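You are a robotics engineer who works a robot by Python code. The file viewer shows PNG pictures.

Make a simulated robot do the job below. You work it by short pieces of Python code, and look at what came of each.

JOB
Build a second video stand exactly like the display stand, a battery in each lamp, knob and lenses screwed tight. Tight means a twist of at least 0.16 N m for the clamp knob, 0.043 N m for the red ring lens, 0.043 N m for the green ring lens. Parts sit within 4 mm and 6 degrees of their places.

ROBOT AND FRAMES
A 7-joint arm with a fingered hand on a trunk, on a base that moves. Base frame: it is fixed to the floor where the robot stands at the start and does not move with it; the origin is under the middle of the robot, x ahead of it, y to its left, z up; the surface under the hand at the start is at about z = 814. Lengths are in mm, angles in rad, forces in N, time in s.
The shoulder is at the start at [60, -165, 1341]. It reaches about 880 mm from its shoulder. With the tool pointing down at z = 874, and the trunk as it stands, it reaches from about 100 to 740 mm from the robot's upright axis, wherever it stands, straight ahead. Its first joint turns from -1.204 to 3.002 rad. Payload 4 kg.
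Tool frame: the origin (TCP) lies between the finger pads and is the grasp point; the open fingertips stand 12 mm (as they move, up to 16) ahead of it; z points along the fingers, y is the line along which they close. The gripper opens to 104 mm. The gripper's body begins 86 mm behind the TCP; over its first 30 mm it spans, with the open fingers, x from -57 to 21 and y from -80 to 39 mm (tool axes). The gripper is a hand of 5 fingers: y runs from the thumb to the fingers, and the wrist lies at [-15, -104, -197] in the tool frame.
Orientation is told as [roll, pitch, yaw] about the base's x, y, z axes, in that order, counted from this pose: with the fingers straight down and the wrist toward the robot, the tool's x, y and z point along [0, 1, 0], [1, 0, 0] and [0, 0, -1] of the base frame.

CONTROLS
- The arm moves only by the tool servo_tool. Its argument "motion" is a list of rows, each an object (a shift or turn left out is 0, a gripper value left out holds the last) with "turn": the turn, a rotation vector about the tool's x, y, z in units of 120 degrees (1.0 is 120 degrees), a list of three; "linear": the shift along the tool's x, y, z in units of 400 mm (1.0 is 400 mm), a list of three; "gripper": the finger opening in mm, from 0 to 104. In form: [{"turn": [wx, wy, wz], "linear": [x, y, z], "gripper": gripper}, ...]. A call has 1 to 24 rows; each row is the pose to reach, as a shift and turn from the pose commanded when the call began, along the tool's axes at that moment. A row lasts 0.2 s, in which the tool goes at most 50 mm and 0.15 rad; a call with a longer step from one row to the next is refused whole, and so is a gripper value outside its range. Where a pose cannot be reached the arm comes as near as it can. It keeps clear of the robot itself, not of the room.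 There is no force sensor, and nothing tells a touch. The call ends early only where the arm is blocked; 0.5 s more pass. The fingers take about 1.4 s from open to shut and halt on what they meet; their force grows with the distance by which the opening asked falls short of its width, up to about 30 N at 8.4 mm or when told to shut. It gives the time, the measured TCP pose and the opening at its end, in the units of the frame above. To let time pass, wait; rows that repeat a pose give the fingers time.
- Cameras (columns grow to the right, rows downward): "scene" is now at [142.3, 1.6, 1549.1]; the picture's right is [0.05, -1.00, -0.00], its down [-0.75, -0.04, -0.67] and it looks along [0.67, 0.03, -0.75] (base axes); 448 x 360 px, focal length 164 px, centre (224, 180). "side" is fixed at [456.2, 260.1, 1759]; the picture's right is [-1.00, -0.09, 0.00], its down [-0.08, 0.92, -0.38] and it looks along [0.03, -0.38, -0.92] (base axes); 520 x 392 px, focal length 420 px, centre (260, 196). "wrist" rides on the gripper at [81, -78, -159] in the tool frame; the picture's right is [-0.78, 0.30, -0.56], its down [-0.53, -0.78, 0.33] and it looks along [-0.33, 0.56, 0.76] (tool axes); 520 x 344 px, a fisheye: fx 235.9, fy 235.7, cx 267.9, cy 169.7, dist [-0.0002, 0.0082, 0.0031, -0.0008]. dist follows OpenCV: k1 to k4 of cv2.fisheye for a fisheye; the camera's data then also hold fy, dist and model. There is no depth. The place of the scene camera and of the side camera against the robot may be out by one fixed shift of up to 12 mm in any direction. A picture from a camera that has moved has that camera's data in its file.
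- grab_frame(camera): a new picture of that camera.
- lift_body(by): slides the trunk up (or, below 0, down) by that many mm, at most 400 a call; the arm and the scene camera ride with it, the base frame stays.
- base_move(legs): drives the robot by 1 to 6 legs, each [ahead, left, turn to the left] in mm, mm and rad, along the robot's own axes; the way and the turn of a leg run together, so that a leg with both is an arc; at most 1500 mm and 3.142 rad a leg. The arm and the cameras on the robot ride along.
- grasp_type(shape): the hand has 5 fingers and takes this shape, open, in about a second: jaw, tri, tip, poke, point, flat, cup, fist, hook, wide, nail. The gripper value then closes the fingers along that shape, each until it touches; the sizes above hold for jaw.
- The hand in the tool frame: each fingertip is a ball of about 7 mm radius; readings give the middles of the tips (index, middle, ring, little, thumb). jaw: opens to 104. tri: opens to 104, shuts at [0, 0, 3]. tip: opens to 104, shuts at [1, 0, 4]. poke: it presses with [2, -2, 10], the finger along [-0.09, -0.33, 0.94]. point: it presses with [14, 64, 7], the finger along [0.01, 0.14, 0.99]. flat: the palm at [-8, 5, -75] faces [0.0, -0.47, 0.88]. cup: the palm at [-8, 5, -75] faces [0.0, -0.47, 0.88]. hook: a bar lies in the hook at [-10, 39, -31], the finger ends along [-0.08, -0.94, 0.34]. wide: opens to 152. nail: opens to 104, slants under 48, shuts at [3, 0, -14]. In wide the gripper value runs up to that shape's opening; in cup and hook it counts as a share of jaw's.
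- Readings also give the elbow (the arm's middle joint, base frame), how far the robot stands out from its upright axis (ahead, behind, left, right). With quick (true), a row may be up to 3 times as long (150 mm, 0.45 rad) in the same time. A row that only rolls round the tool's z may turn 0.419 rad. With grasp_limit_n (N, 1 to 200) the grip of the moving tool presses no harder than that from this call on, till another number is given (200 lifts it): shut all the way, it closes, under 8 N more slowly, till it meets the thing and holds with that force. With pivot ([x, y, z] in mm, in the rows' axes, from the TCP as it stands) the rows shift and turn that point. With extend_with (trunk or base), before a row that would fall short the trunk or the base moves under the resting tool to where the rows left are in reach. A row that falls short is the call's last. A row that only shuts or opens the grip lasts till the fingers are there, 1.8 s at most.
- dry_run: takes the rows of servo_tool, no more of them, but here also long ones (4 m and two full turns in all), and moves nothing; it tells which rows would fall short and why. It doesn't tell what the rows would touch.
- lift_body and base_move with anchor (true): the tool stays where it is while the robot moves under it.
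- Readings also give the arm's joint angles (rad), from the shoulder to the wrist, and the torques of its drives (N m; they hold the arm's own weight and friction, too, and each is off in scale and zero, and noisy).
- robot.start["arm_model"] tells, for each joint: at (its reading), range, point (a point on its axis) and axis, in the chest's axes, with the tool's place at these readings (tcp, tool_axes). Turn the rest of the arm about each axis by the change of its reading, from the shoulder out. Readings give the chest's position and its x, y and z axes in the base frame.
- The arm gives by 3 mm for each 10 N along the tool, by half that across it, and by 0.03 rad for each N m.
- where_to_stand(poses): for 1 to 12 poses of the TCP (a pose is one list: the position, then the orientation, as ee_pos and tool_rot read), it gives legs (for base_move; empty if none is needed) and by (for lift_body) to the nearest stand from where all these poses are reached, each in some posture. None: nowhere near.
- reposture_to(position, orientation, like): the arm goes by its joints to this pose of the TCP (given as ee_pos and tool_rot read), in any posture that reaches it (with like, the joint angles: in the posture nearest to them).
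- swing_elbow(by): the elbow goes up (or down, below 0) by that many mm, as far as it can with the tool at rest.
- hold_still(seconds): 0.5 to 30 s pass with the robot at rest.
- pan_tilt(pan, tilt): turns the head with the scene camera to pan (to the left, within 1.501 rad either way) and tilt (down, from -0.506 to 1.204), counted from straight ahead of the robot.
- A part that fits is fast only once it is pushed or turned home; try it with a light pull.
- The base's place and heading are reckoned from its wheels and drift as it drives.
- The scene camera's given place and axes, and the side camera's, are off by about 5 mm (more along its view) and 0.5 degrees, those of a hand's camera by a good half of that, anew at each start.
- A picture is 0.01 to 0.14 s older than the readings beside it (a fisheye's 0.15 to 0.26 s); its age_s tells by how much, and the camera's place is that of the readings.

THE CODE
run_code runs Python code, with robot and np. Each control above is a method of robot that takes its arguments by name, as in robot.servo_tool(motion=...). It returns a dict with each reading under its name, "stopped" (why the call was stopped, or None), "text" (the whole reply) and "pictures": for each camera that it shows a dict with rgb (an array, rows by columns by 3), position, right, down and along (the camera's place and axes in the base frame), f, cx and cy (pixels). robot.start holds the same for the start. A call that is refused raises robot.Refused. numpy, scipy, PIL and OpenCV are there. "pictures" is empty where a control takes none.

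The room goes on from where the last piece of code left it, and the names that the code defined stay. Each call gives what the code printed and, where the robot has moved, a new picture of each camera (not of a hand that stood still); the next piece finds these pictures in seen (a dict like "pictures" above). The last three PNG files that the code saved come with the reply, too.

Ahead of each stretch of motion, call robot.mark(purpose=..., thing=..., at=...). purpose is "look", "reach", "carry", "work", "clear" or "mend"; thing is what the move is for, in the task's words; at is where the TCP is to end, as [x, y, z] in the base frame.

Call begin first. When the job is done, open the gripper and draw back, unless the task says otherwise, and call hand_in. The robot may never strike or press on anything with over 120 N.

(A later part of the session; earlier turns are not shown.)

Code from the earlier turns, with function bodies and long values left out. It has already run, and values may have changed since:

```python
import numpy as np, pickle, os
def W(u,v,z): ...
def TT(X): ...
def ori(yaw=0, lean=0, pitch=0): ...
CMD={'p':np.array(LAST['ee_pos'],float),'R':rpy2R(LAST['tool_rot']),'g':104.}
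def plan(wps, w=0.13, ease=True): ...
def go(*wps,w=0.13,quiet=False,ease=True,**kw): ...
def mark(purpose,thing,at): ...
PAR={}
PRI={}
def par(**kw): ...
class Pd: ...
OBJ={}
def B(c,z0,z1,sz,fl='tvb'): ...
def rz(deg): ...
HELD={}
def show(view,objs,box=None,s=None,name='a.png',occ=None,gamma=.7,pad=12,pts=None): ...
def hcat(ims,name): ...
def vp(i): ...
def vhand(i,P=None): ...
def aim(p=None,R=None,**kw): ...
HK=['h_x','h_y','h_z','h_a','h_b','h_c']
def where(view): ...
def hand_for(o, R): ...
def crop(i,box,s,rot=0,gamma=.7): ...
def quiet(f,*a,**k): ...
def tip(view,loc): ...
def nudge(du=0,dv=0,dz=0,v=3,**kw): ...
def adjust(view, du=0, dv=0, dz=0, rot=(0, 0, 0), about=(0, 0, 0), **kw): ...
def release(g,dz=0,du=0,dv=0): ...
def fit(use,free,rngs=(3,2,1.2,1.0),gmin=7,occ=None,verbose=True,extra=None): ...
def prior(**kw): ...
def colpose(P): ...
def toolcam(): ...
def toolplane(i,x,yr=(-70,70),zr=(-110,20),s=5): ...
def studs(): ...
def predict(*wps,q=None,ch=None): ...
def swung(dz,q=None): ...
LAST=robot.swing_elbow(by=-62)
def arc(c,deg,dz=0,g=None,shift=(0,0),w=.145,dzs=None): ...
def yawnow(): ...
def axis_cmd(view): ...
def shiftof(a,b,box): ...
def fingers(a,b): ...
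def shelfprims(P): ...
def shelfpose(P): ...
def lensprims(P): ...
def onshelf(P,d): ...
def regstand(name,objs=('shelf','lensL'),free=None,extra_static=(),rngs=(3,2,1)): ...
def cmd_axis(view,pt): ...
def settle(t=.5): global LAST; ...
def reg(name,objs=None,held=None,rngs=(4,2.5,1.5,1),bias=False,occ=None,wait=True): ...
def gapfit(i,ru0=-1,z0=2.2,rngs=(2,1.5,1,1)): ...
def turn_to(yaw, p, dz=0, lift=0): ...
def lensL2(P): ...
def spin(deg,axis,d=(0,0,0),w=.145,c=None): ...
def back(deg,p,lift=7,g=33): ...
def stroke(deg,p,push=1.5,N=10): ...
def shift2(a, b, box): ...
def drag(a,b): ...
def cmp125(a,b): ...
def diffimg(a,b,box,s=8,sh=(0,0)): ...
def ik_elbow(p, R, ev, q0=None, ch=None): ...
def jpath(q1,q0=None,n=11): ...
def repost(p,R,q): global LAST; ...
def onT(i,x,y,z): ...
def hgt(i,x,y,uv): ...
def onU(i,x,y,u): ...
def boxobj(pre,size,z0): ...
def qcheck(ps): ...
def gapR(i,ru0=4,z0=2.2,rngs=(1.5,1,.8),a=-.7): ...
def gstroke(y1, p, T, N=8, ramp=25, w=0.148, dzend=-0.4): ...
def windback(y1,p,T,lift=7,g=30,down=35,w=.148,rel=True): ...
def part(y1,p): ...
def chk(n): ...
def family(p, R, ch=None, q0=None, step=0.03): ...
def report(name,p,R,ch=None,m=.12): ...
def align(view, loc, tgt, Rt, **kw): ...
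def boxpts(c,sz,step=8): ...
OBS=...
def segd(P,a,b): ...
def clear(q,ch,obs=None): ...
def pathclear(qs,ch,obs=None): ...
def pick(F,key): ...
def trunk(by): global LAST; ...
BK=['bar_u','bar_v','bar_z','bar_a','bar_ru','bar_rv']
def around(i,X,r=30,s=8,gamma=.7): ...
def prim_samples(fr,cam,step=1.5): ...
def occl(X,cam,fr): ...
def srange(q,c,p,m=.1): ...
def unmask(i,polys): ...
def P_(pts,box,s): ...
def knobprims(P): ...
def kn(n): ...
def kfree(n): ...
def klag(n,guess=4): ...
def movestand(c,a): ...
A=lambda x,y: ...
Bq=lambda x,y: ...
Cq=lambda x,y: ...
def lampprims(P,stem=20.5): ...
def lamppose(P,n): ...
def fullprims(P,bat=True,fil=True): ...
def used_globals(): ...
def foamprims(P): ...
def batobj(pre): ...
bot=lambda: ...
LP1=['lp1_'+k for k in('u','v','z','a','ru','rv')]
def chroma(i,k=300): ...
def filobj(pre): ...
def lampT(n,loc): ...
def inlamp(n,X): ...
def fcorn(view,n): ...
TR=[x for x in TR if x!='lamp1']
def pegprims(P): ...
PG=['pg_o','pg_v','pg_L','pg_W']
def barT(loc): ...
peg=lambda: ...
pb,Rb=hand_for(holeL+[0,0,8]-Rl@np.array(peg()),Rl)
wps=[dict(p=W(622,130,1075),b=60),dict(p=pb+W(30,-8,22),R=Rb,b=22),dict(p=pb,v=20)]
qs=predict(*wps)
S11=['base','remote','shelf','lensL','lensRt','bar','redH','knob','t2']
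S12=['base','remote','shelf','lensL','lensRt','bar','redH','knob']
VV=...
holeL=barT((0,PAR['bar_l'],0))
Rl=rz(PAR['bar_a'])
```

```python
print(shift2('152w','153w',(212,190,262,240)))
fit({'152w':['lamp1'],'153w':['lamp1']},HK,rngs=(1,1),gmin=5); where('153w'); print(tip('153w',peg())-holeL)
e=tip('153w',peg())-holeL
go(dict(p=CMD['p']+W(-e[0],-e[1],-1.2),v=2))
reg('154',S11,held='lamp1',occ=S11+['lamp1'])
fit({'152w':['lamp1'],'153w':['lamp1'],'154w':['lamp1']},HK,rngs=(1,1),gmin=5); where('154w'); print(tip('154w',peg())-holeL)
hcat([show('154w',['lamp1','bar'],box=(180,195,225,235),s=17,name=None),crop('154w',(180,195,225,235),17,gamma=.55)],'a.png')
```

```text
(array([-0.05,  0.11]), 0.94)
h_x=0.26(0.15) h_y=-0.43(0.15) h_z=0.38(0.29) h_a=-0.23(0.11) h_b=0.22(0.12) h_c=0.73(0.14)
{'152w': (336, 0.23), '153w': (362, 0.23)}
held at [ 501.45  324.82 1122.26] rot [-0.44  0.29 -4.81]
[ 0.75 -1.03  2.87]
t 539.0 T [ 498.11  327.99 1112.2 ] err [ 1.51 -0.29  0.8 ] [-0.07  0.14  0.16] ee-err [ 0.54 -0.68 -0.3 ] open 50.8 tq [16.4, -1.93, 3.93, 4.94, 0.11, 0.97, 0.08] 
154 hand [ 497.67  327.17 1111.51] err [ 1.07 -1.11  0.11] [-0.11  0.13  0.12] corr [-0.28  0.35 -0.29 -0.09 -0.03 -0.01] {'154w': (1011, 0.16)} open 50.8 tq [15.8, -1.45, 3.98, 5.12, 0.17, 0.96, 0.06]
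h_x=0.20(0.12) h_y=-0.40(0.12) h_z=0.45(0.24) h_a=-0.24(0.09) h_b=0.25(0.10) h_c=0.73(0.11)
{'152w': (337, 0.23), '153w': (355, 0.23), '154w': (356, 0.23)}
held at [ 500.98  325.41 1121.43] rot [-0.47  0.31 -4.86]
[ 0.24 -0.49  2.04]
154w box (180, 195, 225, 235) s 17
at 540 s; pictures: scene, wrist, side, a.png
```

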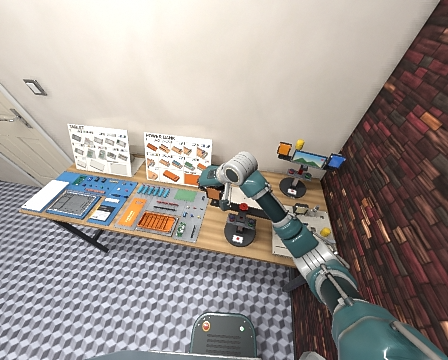

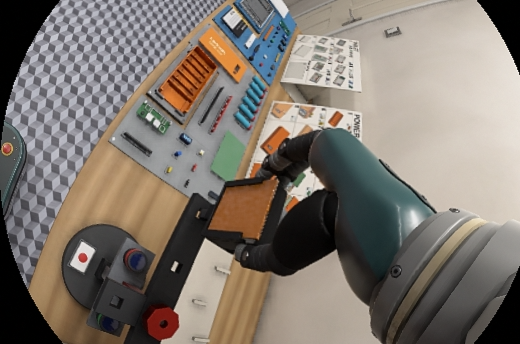

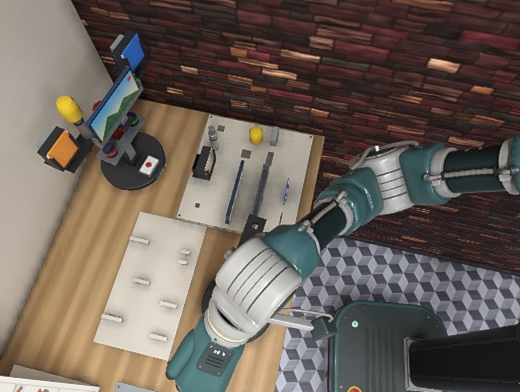

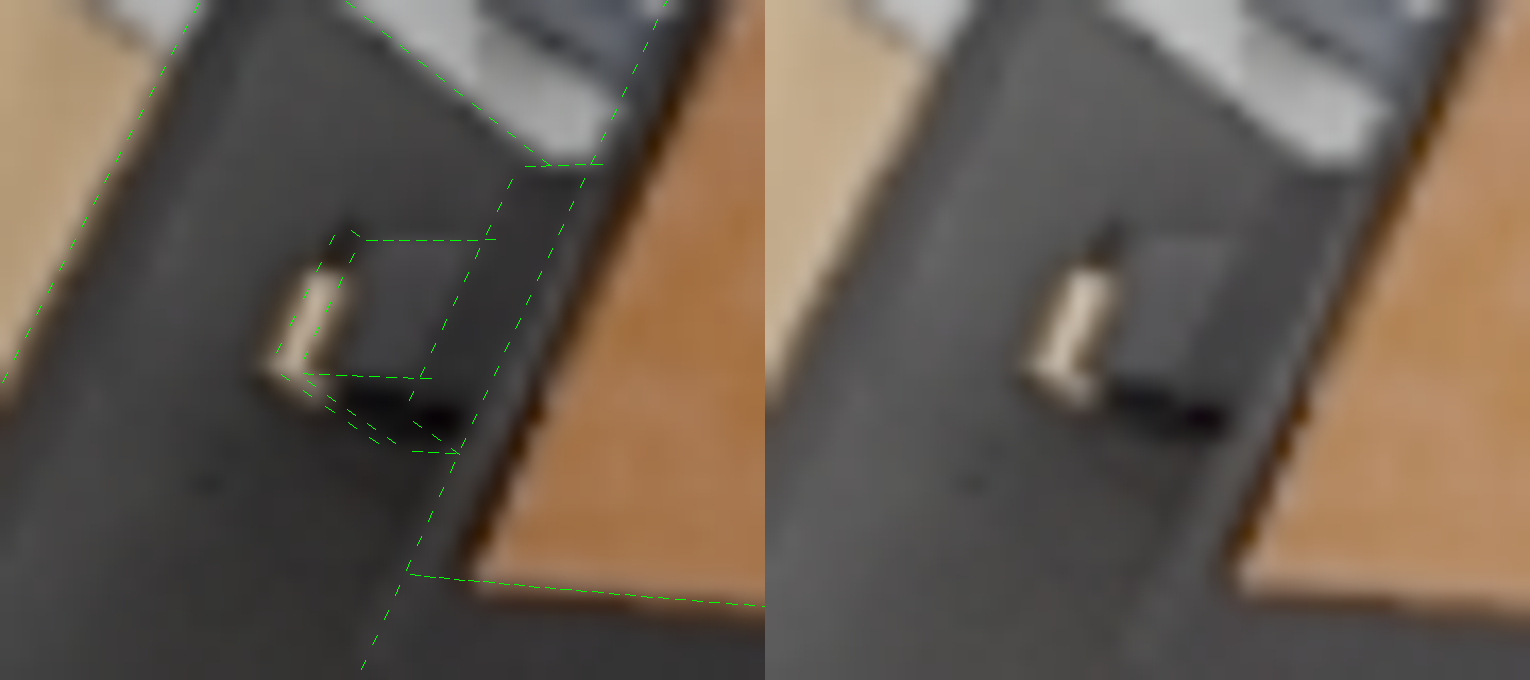

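```python
go(dict(p=CMD['p']+W(-.3,.35,-.8),v=1.5),dict(p=CMD['p']+W(-.3,.35,-4.8),v=1.5))
reg('155',S11,held='lamp1',occ=S11+['lamp1'])
print(tip('155w',peg())-holeL,shift2('154w','155w',(212,190,262,240)))
hcat([show('155w',['lamp1','bar'],box=(180,195,225,235),s=17,name=None),crop('155w',(180,195,225,235),17,gamma=.55)],'a.png')
```

```text
t 540.6 T [ 495.97  329.52 1106.86] err [-0.33  0.89  0.25] [0.14 0.21 0.17] ee-err [-0.02  0.07  0.3 ] open 51.1 tq [15.33, -1.78, 3.64, 5.26, 0.13, 0.96, 0.14] 
155 hand [ 496.82  328.27 1106.44] err [ 0.52 -0.36 -0.16] [-0.05  0.1   0.14] corr [-0.15  0.73  0.45 -0.12 -0.03 -0.06] {'155w': (995, 0.15)} open 51.1 tq [15.71, -1.7, 3.82, 5.5, 0.24, 0.91, 0.08]
[-0.57  0.68 -3.03] (array([-0.01,  0.06]), 0.97)
155w box (180, 195, 225, 235) s 17
at 541 s; pictures: scene, wrist, side, a.png
```

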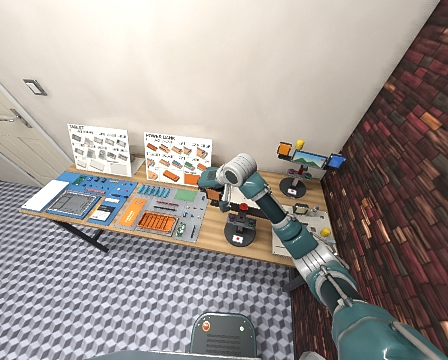

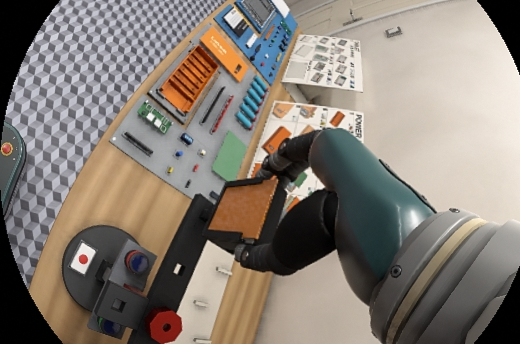

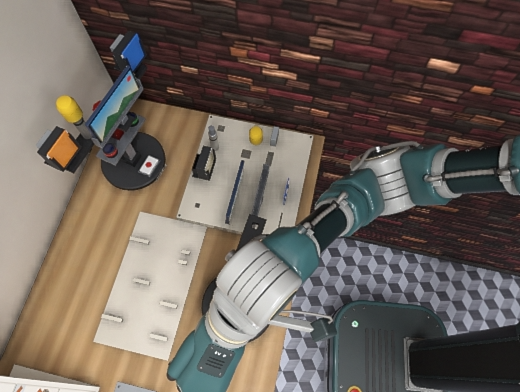

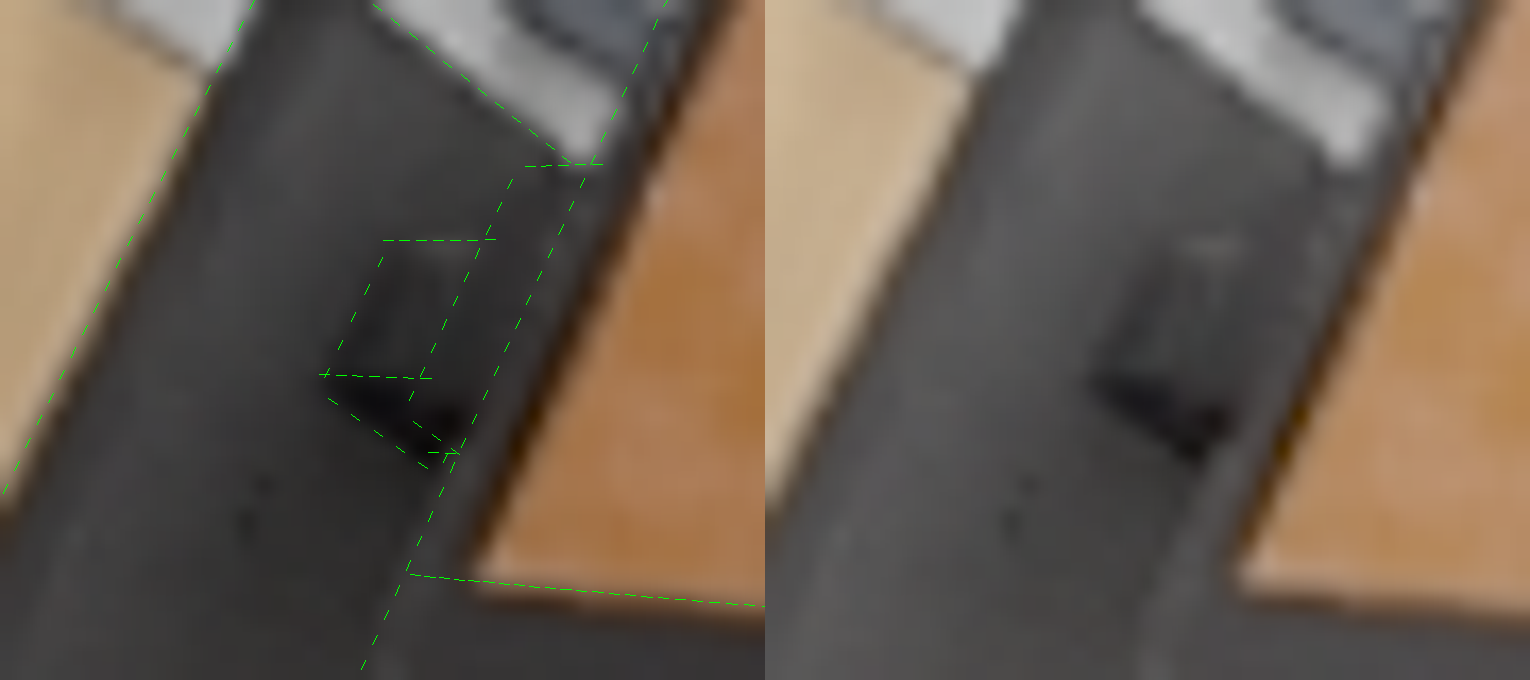

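```python
go(dict(p=CMD['p']+W(.4,-.4,-3),v=4),dict(p=CMD['p']+W(.4,-.4,-13.7),v=5))
reg('156',S11,held='lamp1',occ=S11+['lamp1'])
o_,R_=where('156w'); print(tip('156w',peg())-holeL,shift2('154w','156w',(212,190,262,240)))
hcat([show('156w',['lamp1','bar'],box=(180,175,280,265),s=8,name=None),crop('156w',(180,195,230,245),14,gamma=.55)],'a.png')
```

```text
t 542.2 T [ 496.72  327.75 1092.48] err [ 0.01 -0.47 -0.42] [0.   0.14 0.2 ] ee-err [-0.01  0.42 -0.  ] open 51.1 tq [15.17, -0.81, 3.64, 5.48, 0.11, 0.97, 0.07] 
156 hand [ 497.    327.46 1092.77] err [ 0.3  -0.76 -0.13] [-0.04  0.1   0.14] corr [ 0.12  0.5  -0.09 -0.07 -0.02  0.  ] {'156w': (978, 0.15)} open 51.1 tq [15.44, -0.96, 3.91, 5.39, 0.23, 0.87, 0.07]
held at [ 500.3   325.69 1102.69] rot [-0.41  0.28 -4.84]
[ -0.39  -0.11 -16.7 ] (array([-0.14,  0.11]), 0.91)
156w box (180, 175, 280, 265) s 8
at 543 s; pictures: scene, wrist, side, a.png
```

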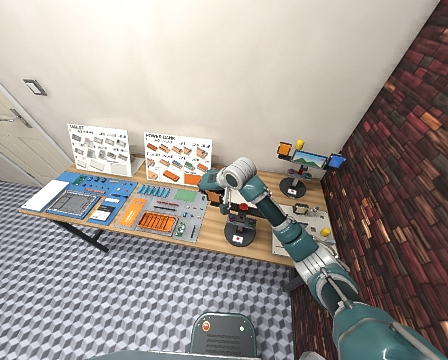

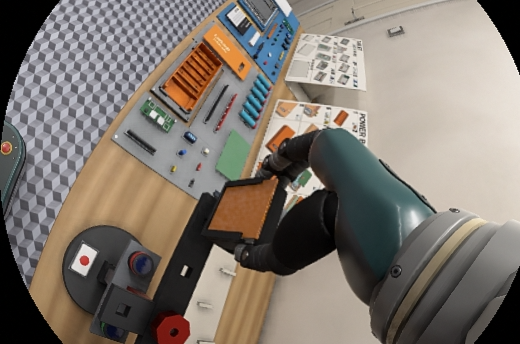

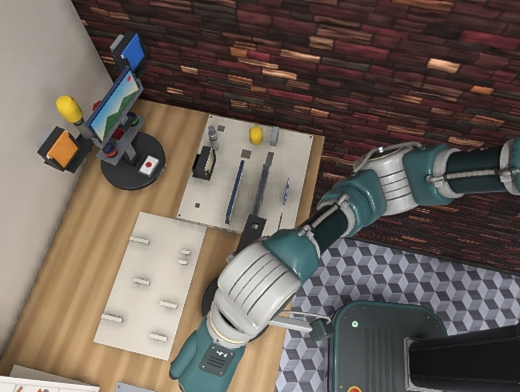

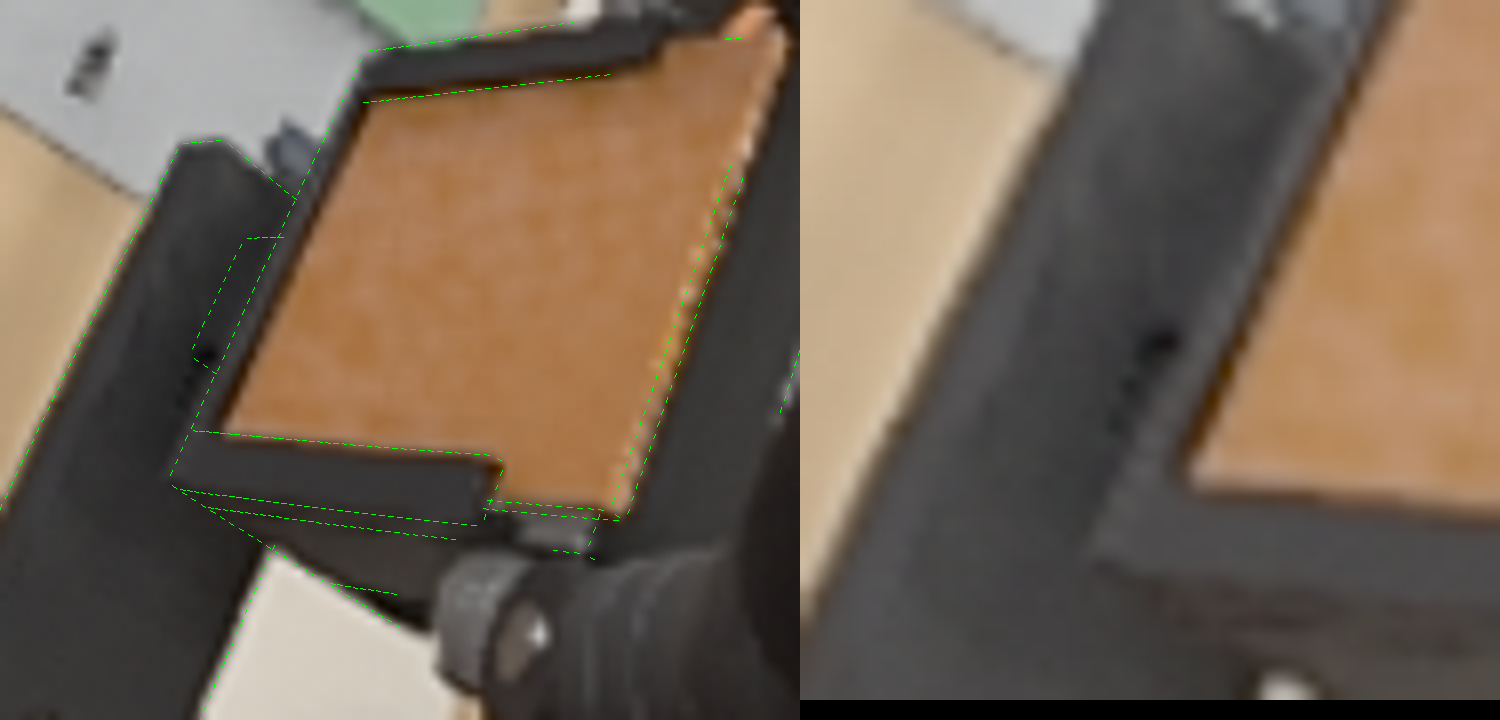

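```python
mark('work','lamp',CMD['p']-[0,0,4])
nudge(dz=-4,v=2)
reg('157',['t2','base','remote'],held='lamp1',occ=S11+['lamp1'])
o_,R_=where('157w'); print(shift2('156w','157w',(212,190,262,240)))
def barcheck(v_,extra=()):
    old={k:PAR[k] for k in BK}; quiet(fit,{v_+'w':['bar'],v_+'s':['bar']},BK,rngs=(2,1.2,1),occ=list(extra)); print('bar change',{k[4:]:round(PAR[k]-old[k],2) for k in BK}); PAR.update(old)
barcheck('157',['lamp1','knob'])
hcat([show('157w',['lamp1','bar'],box=(180,175,280,265),s=8,name=None),crop('157w',(180,195,230,245),14,gamma=.55)],'a.png')
```

```text
t 543.5 T [ 497.82  328.29 1090.1 ] err [1.12 0.06 1.19] [ 0.12 -0.06  0.19] ee-err [-0.23  1.3   2.8 ] open 51.2 tq [13.55, -0.33, 3.02, 3.76, 0.13, 0.33, 0.03] 
157 hand [ 497.06  328.21 1090.51] err [ 0.35 -0.02  1.6 ] [-0.02 -0.04  0.14] corr [-0.23  0.25 -0.03 -0.04 -0.07 -0.02] {'157w': (290, 0.12)} open 51.2 tq [13.46, -0.09, 3.19, 4.12, 0.11, 0.31, 0.09]
held at [ 500.33  326.43 1100.44] rot [-0.37  0.14 -4.84]
(array([0.29, 0.1 ]), 0.99)
bar change {'u': -0.1, 'v': 0.46, 'z': -0.35, 'a': -0.04, 'ru': -0.27, 'rv': 0.08}
157w box (180, 175, 280, 265) s 8
at 544 s; pictures: scene, wrist, side, a.png
```

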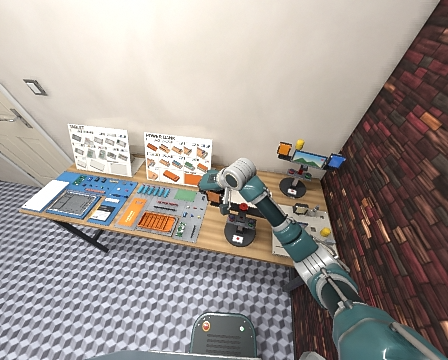

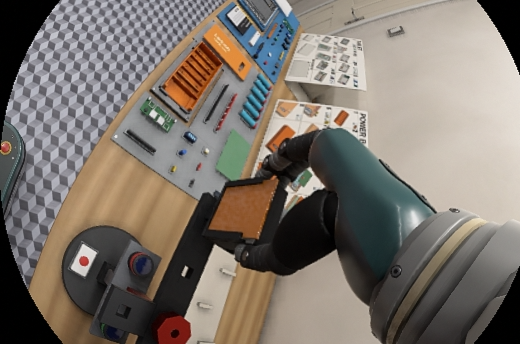

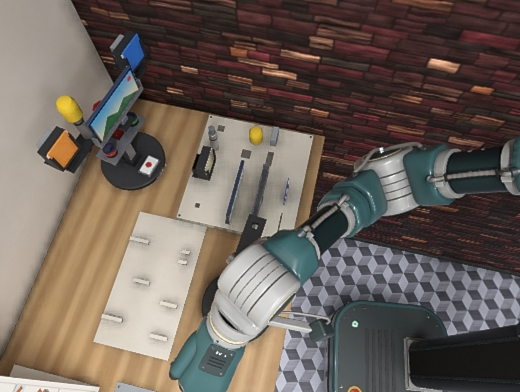

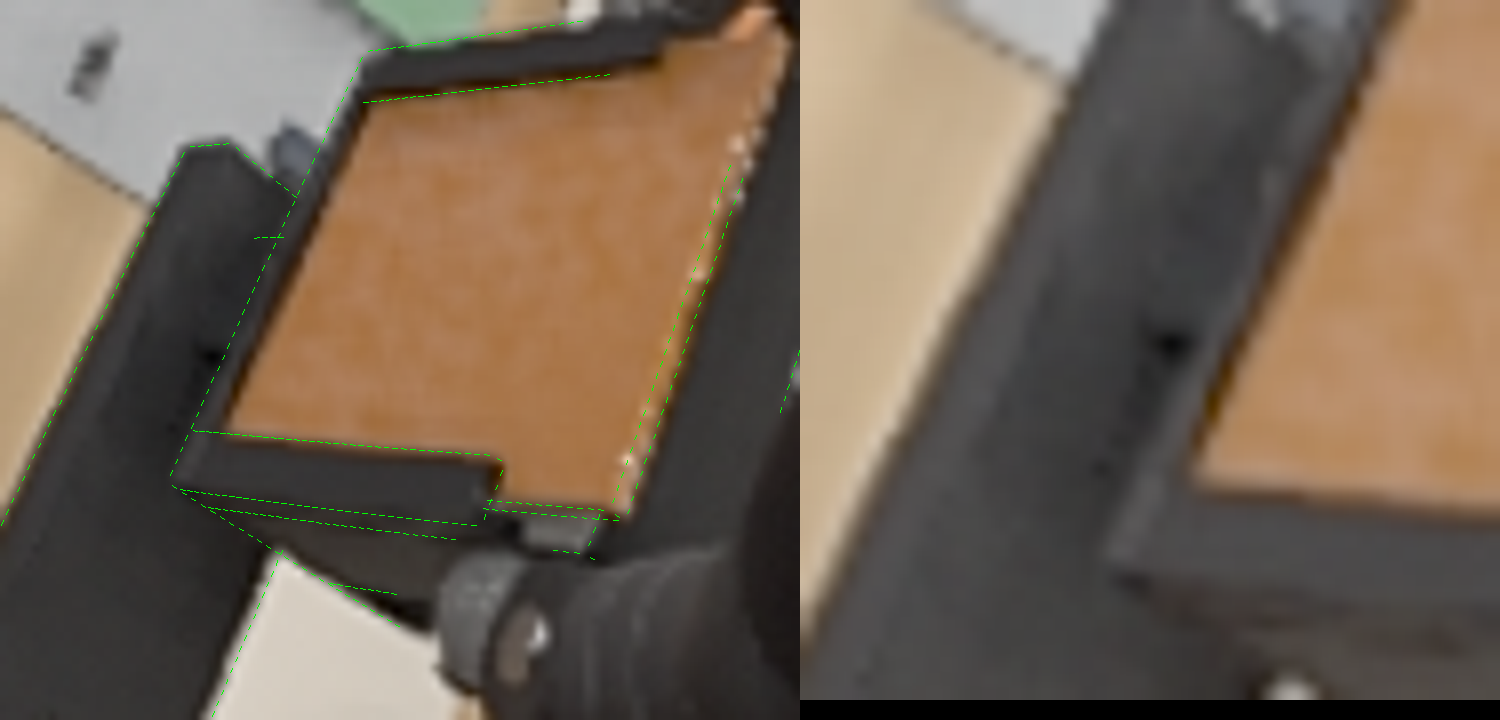

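```python
nudge(dz=-1.3,v=2); print(LAST['joint torques'])
nudge(dz=7,v=3)
reg('158',['t2','base','remote'],held='lamp1',occ=S11+['lamp1'])
o_,R_=where('158w'); print(shift2('156w','158w',(212,190,262,240)))
barcheck('158',['lamp1','knob'])
hcat([show('158w',['lamp1','bar'],box=(180,175,280,265),s=8,name=None),crop('158w',(180,195,230,245),14,gamma=.55)],'a.png')
```

```text
t 544.2 T [ 497.99  328.33 1089.89] err [1.29 0.1  2.29] [ 0.15 -0.09  0.18] ee-err [-0.05  1.43  3.9 ] open 51.2 tq [12.43, -0.28, 2.47, 3.35, -0.01, 0.35, 0.01] 
[12.43, -0.28, 2.47, 3.35, -0.01, 0.35, 0.01]
t 545.0 T [ 498.19  327.46 1092.1 ] err [ 1.49 -0.77 -2.5 ] [0.06 0.28 0.18] ee-err [ 0.8   0.43 -2.  ] open 51.3 tq [17.17, -1.25, 4.75, 6.41, 0.15, 1.14, 0.02] 
158 hand [ 497.85  327.35 1092.43] err [ 1.14 -0.88 -2.18] [-0.06  0.18  0.25] corr [-0.18  0.2  -0.25 -0.07 -0.06 -0.04] {'158w': (291, 0.12)} open 51.5 tq [17.62, -1.73, 5.01, 6.7, 0.06, 1.49, 0.07]
held at [ 501.16  325.59 1102.35] rot [-0.43  0.36 -4.73]
(array([-0.54, -0.21]), 0.98)
bar change {'u': 0.03, 'v': 0.03, 'z': 0.23, 'a': -0.15, 'ru': -0.06, 'rv': 0.34}
158w box (180, 175, 280, 265) s 8
at 546 s; pictures: scene, wrist, side, a.png
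```

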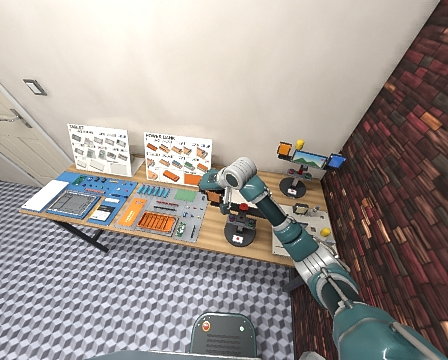

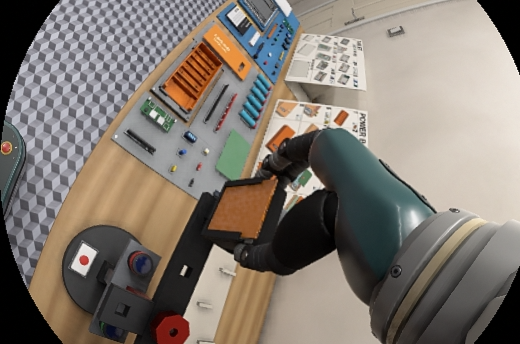

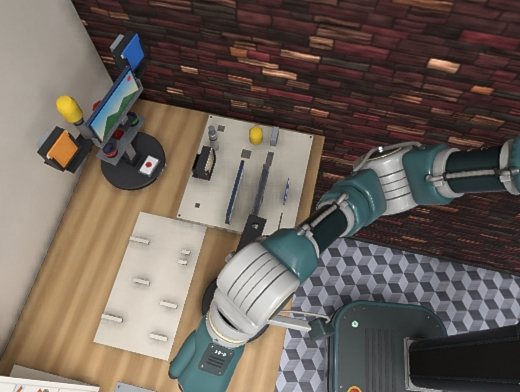

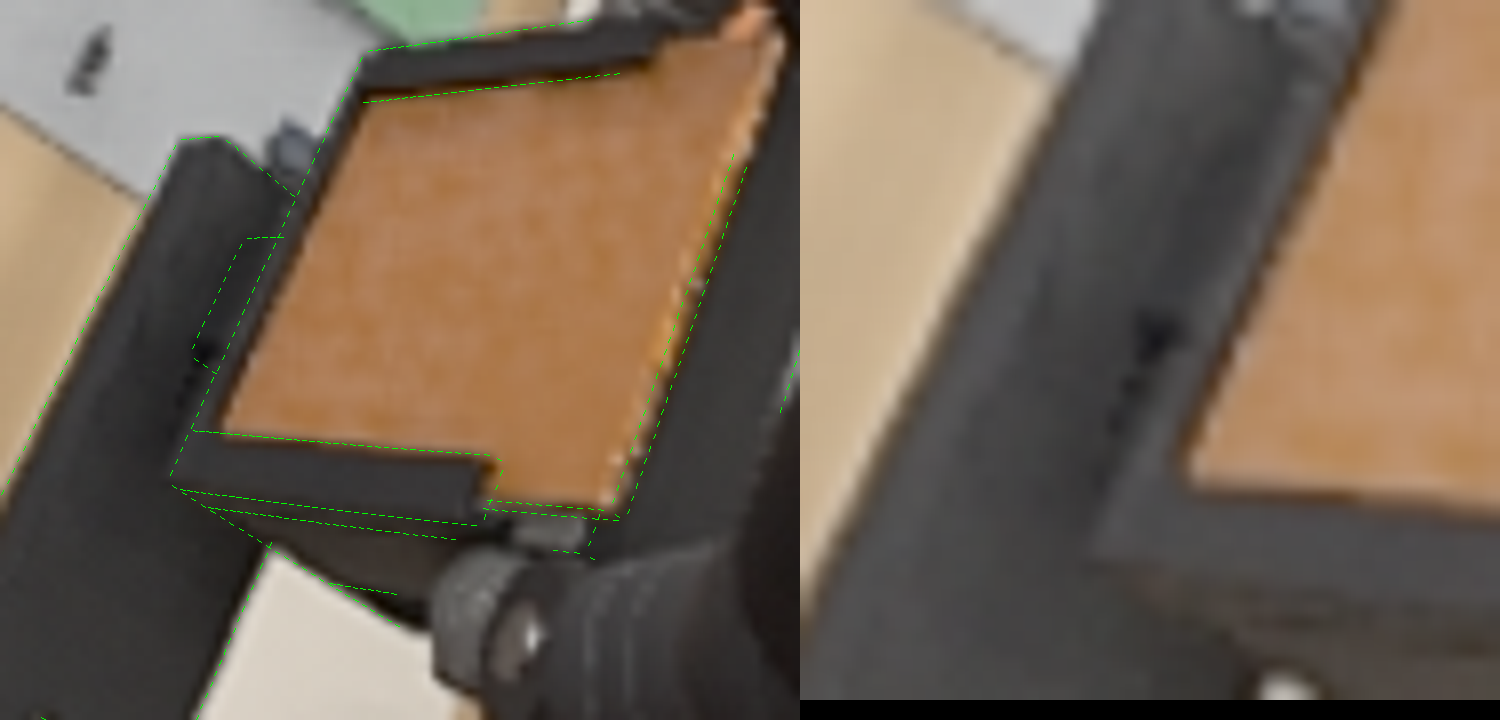

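```python
holeM=barT((0,PAR['bar_m'],0)); print(holeM)
for yw,ln,pt in[(0,0,0),(0,10,0),(20,0,0),(20,10,0),(20,20,0),(0,0,-10),(15,10,-10)]:
    report('tray %s'%((yw,ln,pt),),(640,-158,892),ori(yw,ln,pt)); report('   bar',(494.4,261.5,1122),ori(yw-5,ln,pt))
mark('clear','lamp',CMD['p']+[0,0,35])
release(74,dz=-2.4)
HELD.clear()
par(lp1_u=(500.2,1.5),lp1_v=(325.2,1.5),lp1_z=(1102.1,1),lp1_a=(-5,1),lp1_ru=(0,1),lp1_rv=(0,1))
reg('159',S11,occ=S11+['lamp1'])
fit({'159w':['lamp1']},LP1,rngs=(2,1.2,1))
show('159w',['lamp1','bar'],box=(180,150,300,280),s=7,name='a.png');
```

```text
[ 494.4   261.53 1023.99]
tray (0, 0, 0) best 0.9 [ 247. -184. 1230.] q6 -0.5 | ok v (np.float64(-184.0), np.float64(53.0)) z (np.float64(1131.0), np.float64(1334.0))
   bar best 0.54 [ 394.  -39. 1445.] q6 -1.35 | ok v (np.float64(-65.0), np.float64(157.0)) z (np.float64(1102.0), np.float64(1555.0))
tray (0, 10, 0) best 0.98 [ 258. -185. 1243.] q6 -0.54 | ok v (np.float64(-185.0), np.float64(85.0)) z (np.float64(1121.0), np.float64(1339.0))
   bar best 0.53 [ 401.   -3. 1448.] q6 -1.48 | ok v (np.float64(-31.0), np.float64(156.0)) z (np.float64(1110.0), np.float64(1562.0))
tray (20, 0, 0) best 0.71 [ 281. -180. 1266.] q6 -0.43 | ok v (np.float64(-180.0), np.float64(7.0)) z (np.float64(1155.0), np.float64(1294.0))
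   bar best 0.5 [ 383.  -72. 1451.] q6 -1.1 | ok v (np.float64(-99.0), np.float64(151.0)) z (np.float64(1099.0), np.float64(1542.0))
tray (20, 10, 0) best 0.9 [ 247. -184. 1229.] q6 -0.47 | ok v (np.float64(-185.0), np.float64(51.0)) z (np.float64(1132.0), np.float64(1324.0))
   bar best 0.53 [ 394.  -40. 1449.] q6 -1.28 | ok v (np.float64(-67.0), np.float64(150.0)) z (np.float64(1102.0), np.float64(1558.0))
tray (20, 20, 0) best 1.01 [ 237. -184. 1220.] q6 -0.48 | ok v (np.float64(-185.0), np.float64(86.0)) z (np.float64(1116.0), np.float64(1338.0))
   bar best 0.55 [ 401.   -8. 1440.] q6 -1.46 | ok v (np.float64(-35.0), np.float64(158.0)) z (np.float64(1104.0), np.float64(1556.0))
tray (0, 0, -10) best 1.0 [ 210. -184. 1199.] q6 -0.37 | ok v (np.float64(-184.0), np.float64(66.0)) z (np.float64(1112.0), np.float64(1301.0))
   bar best 0.47 [ 398.  -25. 1442.] q6 -1.46 | ok v (np.float64(-62.0), np.float64(153.0)) z (np.float64(1089.0), np.float64(1545.0))
tray (15, 10, -10) best 0.98 [ 210. -184. 1198.] q6 -0.35 | ok v (np.float64(-184.0), np.float64(61.0)) z (np.float64(1114.0), np.float64(1299.0))
   bar best 0.46 [ 397.  -27. 1450.] q6 -1.38 | ok v (np.float64(-67.0), np.float64(150.0)) z (np.float64(1088.0), np.float64(1543.0))
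159 hand [ 498.06  327.83 1092.41] err [ 1.35 -0.4   0.21] [-0.02  0.05  0.13] corr [ 0.    0.73 -0.31 -0.09  0.03  0.05] {'159w': (968, 0.15)} open 76.9 tq [14.87, -1.31, 3.67, 5.04, 0.22, 0.82, 0.05]
lp1_u=500.63(0.30) lp1_v=325.90(0.17) lp1_z=1101.12(0.28) lp1_a=-4.92(0.18) lp1_ru=-0.18(0.18) lp1_rv=-0.19(0.18)
{'159w': (428, 0.24)}
159w box (180, 150, 300, 280) s 7
at 547 s; pictures: scene, wrist, side, a.png
```

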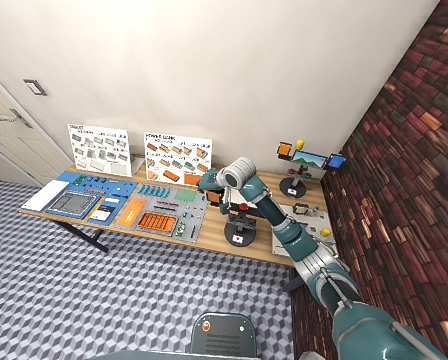

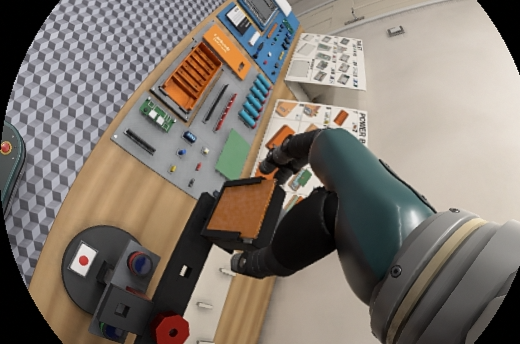

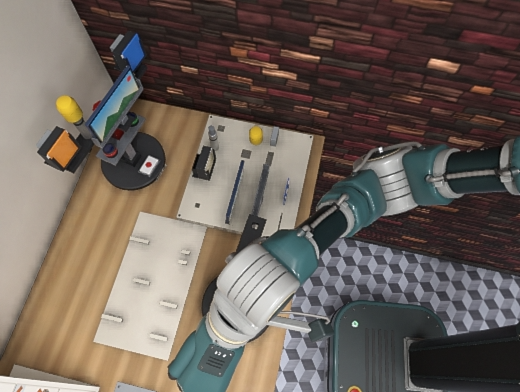

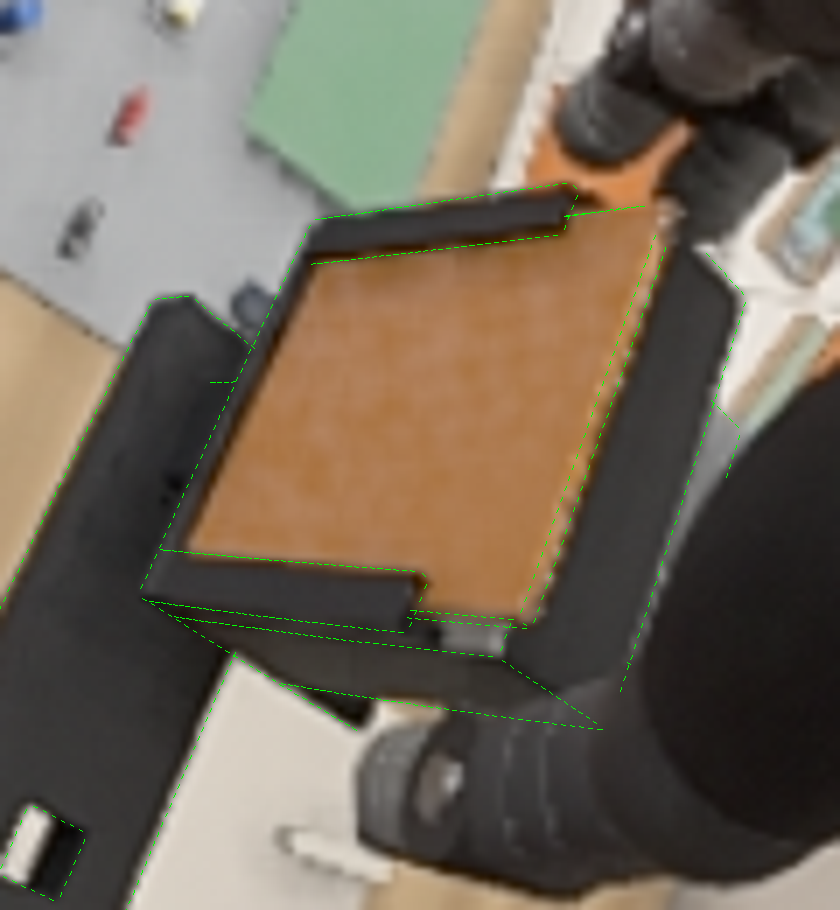

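```python
OBS['lampL']=np.array([(rz(-5)@x)+[500.6,325.9,0] for x in boxpts((5,0,1076),(44,60,62))])
OBS['tray']=np.vstack([boxpts((645,-88,872),(44,60,58)),boxpts((558,-43,848),(12,143,50))])
ch=np.array(LAST['chest position'])
Rm=ori(15,5); pm=W(640,-157.8,892)
wps=[dict(p=CMD['p']+W(0,0,42),v=20,b=18),dict(p=W(590,170,1125),R=ori(60,15),b=60),dict(p=W(640,-120,985),R=Rm,g=36,b=35),dict(p=pm+W(0,0,48),v=25)]
qs=predict(*wps); pathclear(qs,ch)
wps2=wps+[dict(p=pm),dict(p=pm+W(0,0,60),b=20),dict(p=W(630,40,1090),b=60),dict(p=W(530,250,1150),R=ori(10,5),b=30),dict(p=W(494.4,261.5,1118)),dict(p=W(494.4,261.5,1092))]
qs=predict(*wps2); pathclear(qs,ch); print(clear(qs[-1],ch))
print([TT(x[0]).round() for x in plan(wps)])
```

```text
end q [ 0.42  0.62 -0.04  1.06  0.78 -0.92 -0.48] elbow [ 222.49 -134.05 1162.77] min elbow v -135.0 min wrist v -183.0 limit margins [1.54 0.66 1.87 0.64 2.08 0.55 2.44]
clearance upper,fore,wrist,hand,cam [171. 165. 149.  54. 128.] at [ 1  0  0  0 12] of 18
end q [ 0.46  0.13 -0.63  1.96 -0.04 -1.75  0.55] elbow [ 232.25   31.86 1111.17] min elbow v -137.0 min wrist v -183.0 limit margins [1.54 0.51 1.87 0.54 2.07 0.17 2.44]
clearance upper,fore,wrist,hand,cam [166. 164. 148.  49. 128.] at [30 33 33 33 12] of 34
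[190.38 164.05 148.29  49.42 134.83]
[array([ 497.,  328., 1110.]), array([ 498.,  325., 1128.]), array([ 512.,  303., 1133.]), array([ 532.,  269., 1131.]), array([ 552.,  234., 1129.]), array([ 572.,  200., 1126.]), array([ 587.,  164., 1118.]), array([ 597.,  127., 1104.]), array([ 604.,   92., 1087.]), array([ 610.,   56., 1070.]), array([ 616.,   20., 1053.]), array([ 622.,  -15., 1036.]), array([ 628.,  -51., 1018.]), array([ 634.,  -86., 1001.]), array([ 638., -115.,  985.]), array([ 640., -133.,  969.]), array([ 640., -148.,  951.]), array([ 640., -158.,  940.])]
at 547 s; pictures: none, as the robot has not moved
```

```python
Rm=ori(25,10)
wps=[dict(p=CMD['p']+W(0,0,42),v=20,b=18),dict(p=W(590,170,1125),R=ori(62,16),b=60),dict(p=W(640,-120,990),R=Rm,g=36,b=35),dict(p=pm+W(0,0,48),v=25)]
wps2=wps+[dict(p=pm),dict(p=pm+W(0,0,60),b=20),dict(p=W(630,40,1090),b=60),dict(p=W(530,250,1150),R=ori(20,10),b=30),dict(p=W(494.4,261.5,1118)),dict(p=W(494.4,261.5,1092))]
qs=predict(*wps2); pathclear(qs,ch)
mark('reach','microphone',pm)
go(*wps)
TR5=['t1','lamp2','dbase','bat2','filB','foam']
reg('160',TR5,occ=TR,bias=True)
MK=['m_u','m_v']
fit({'160w':['mic'],'128w':['mic'],'131w':['mic'],'160s':['mic']},MK,rngs=(1.5,1),occ=TR)
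show('160w',TR5+['mic'],box=(0,0,520,344),s=2,name='b.png')
hcat([show('160w',['mic'],s=10,name=None),crop('160w',(195,175,275,240),10)],'a.png')
```

```text
end q [ 0.47  0.16 -0.65  1.96  0.01 -1.72  0.4 ] elbow [ 237.46   21.91 1114.7 ] min elbow v -144.0 min wrist v -184.0 limit margins [1.54 0.55 1.87 0.53 1.98 0.21 2.25]
clearance upper,fore,wrist,hand,cam [167. 165. 149.  47. 124.] at [30 33 33 33 21] of 34
t 551.0 T [ 639.46 -157.47  939.08] err [-0.54  0.33 -0.92] [-0.03 -0.2   0.11] ee-err [0.34 1.46 0.5 ] open 35.7 tq [13.69, 10.53, 3.46, 5.59, 0.33, 0.71, 0.12] 
160 hand [ 639.48 -157.37  939.54] err [-0.52  0.43 -0.46] [-0.1  -0.16  0.09] corr [-0.16  0.34 -0.07 -0.03 -0.01 -0.05] {'160w': (914, 0.14)} open 35.7 tq [14.01, 10.72, 3.41, 5.77, 0.4, 0.72, 0.09]
m_u=639.96(0.13) m_v=-157.76(0.09)
{'160w': (154, 0.24), '128w': (135, 0.17), '131w': (130, 0.17), '160s': (68, 0.27)}
160w box (0, 0, 520, 344) s 2
160w box (179, 194, 263, 241) s 10
at 551 s; pictures: scene, wrist, side, b.png, a.png
```

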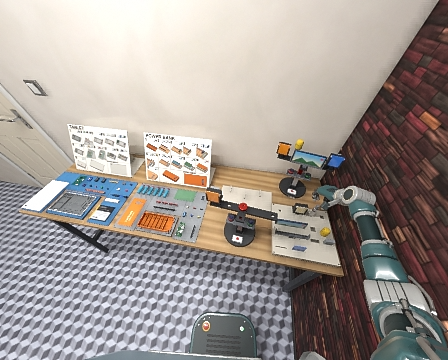

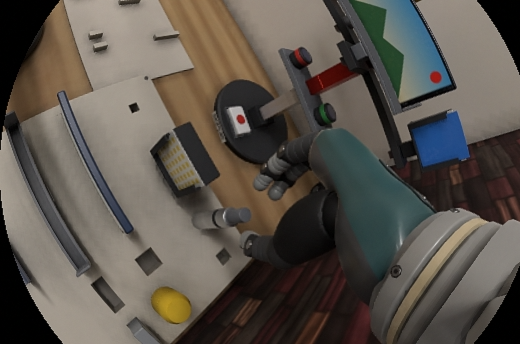

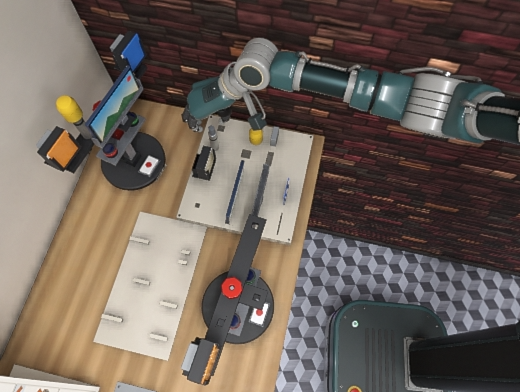

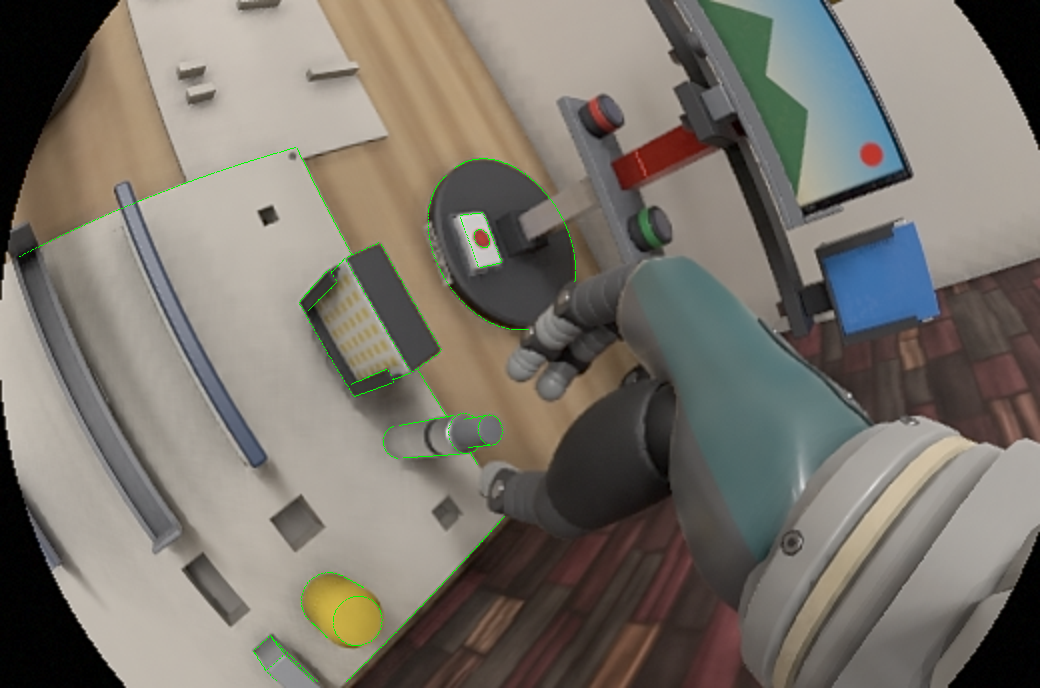

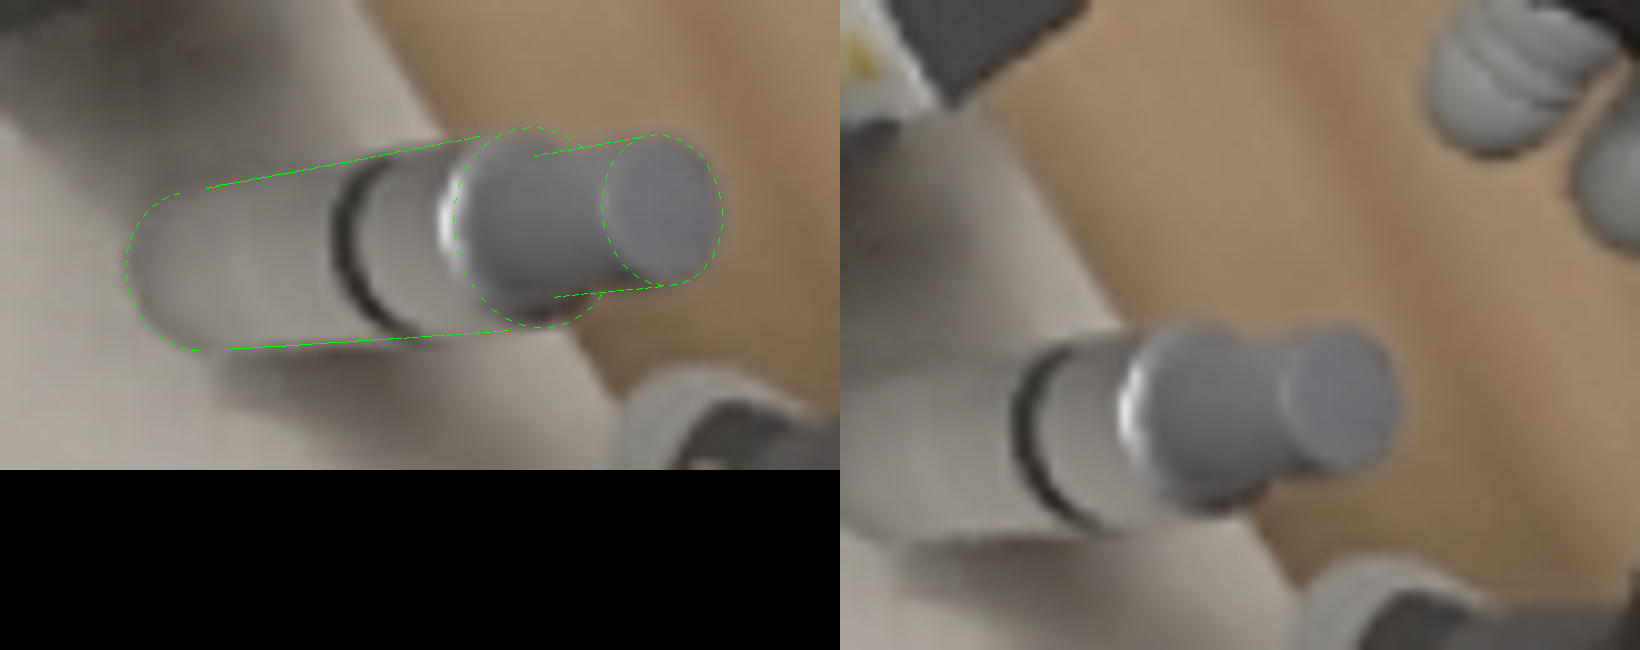

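```python
go(aim(W(638.8,-157.7,905),Rm,v=20),aim(W(638.8,-157.7,890.5),v=10))
reg('161',TR5,occ=TR); print(LAST['fingertips'])
h_,Rh_=vhand('161w'); print('mic axis in tool',Rh_.T@(W(640,-157.76,887)-h_))
show('161w',['mic'],box=(200,150,310,260),s=9,name='a.png');
```

```text
t 552.8 T [ 639.76 -158.41  890.44] err [ 0.44 -0.28 -0.52] [ 0.07 -0.16  0.12] ee-err [-0.76  0.83  0.04] open 35.7 tq [14.03, 9.61, 2.69, 5.83, 0.39, 0.75, 0.11] 
161 hand [ 639.03 -157.84  890.41] err [-0.29  0.28 -0.55] [ 0.   -0.17  0.15] corr [-0.36  0.14  0.1   0.02  0.01 -0.13] {'161w': (965, 0.18)} open 35.7 tq [14.45, 9.68, 2.92, 5.52, 0.45, 0.65, 0.08]
[[9.5, 24.8, 4.0], [-8.2, 25.1, 3.5], [-25.4, -6.7, -55.8], [-36.9, -8.1, -62.0], [0.3, -26.0, 3.2]]
mic axis in tool [0.26 0.91 3.42]
161w box (200, 150, 310, 260) s 9
at 553 s; pictures: scene, wrist, side, a.png
```

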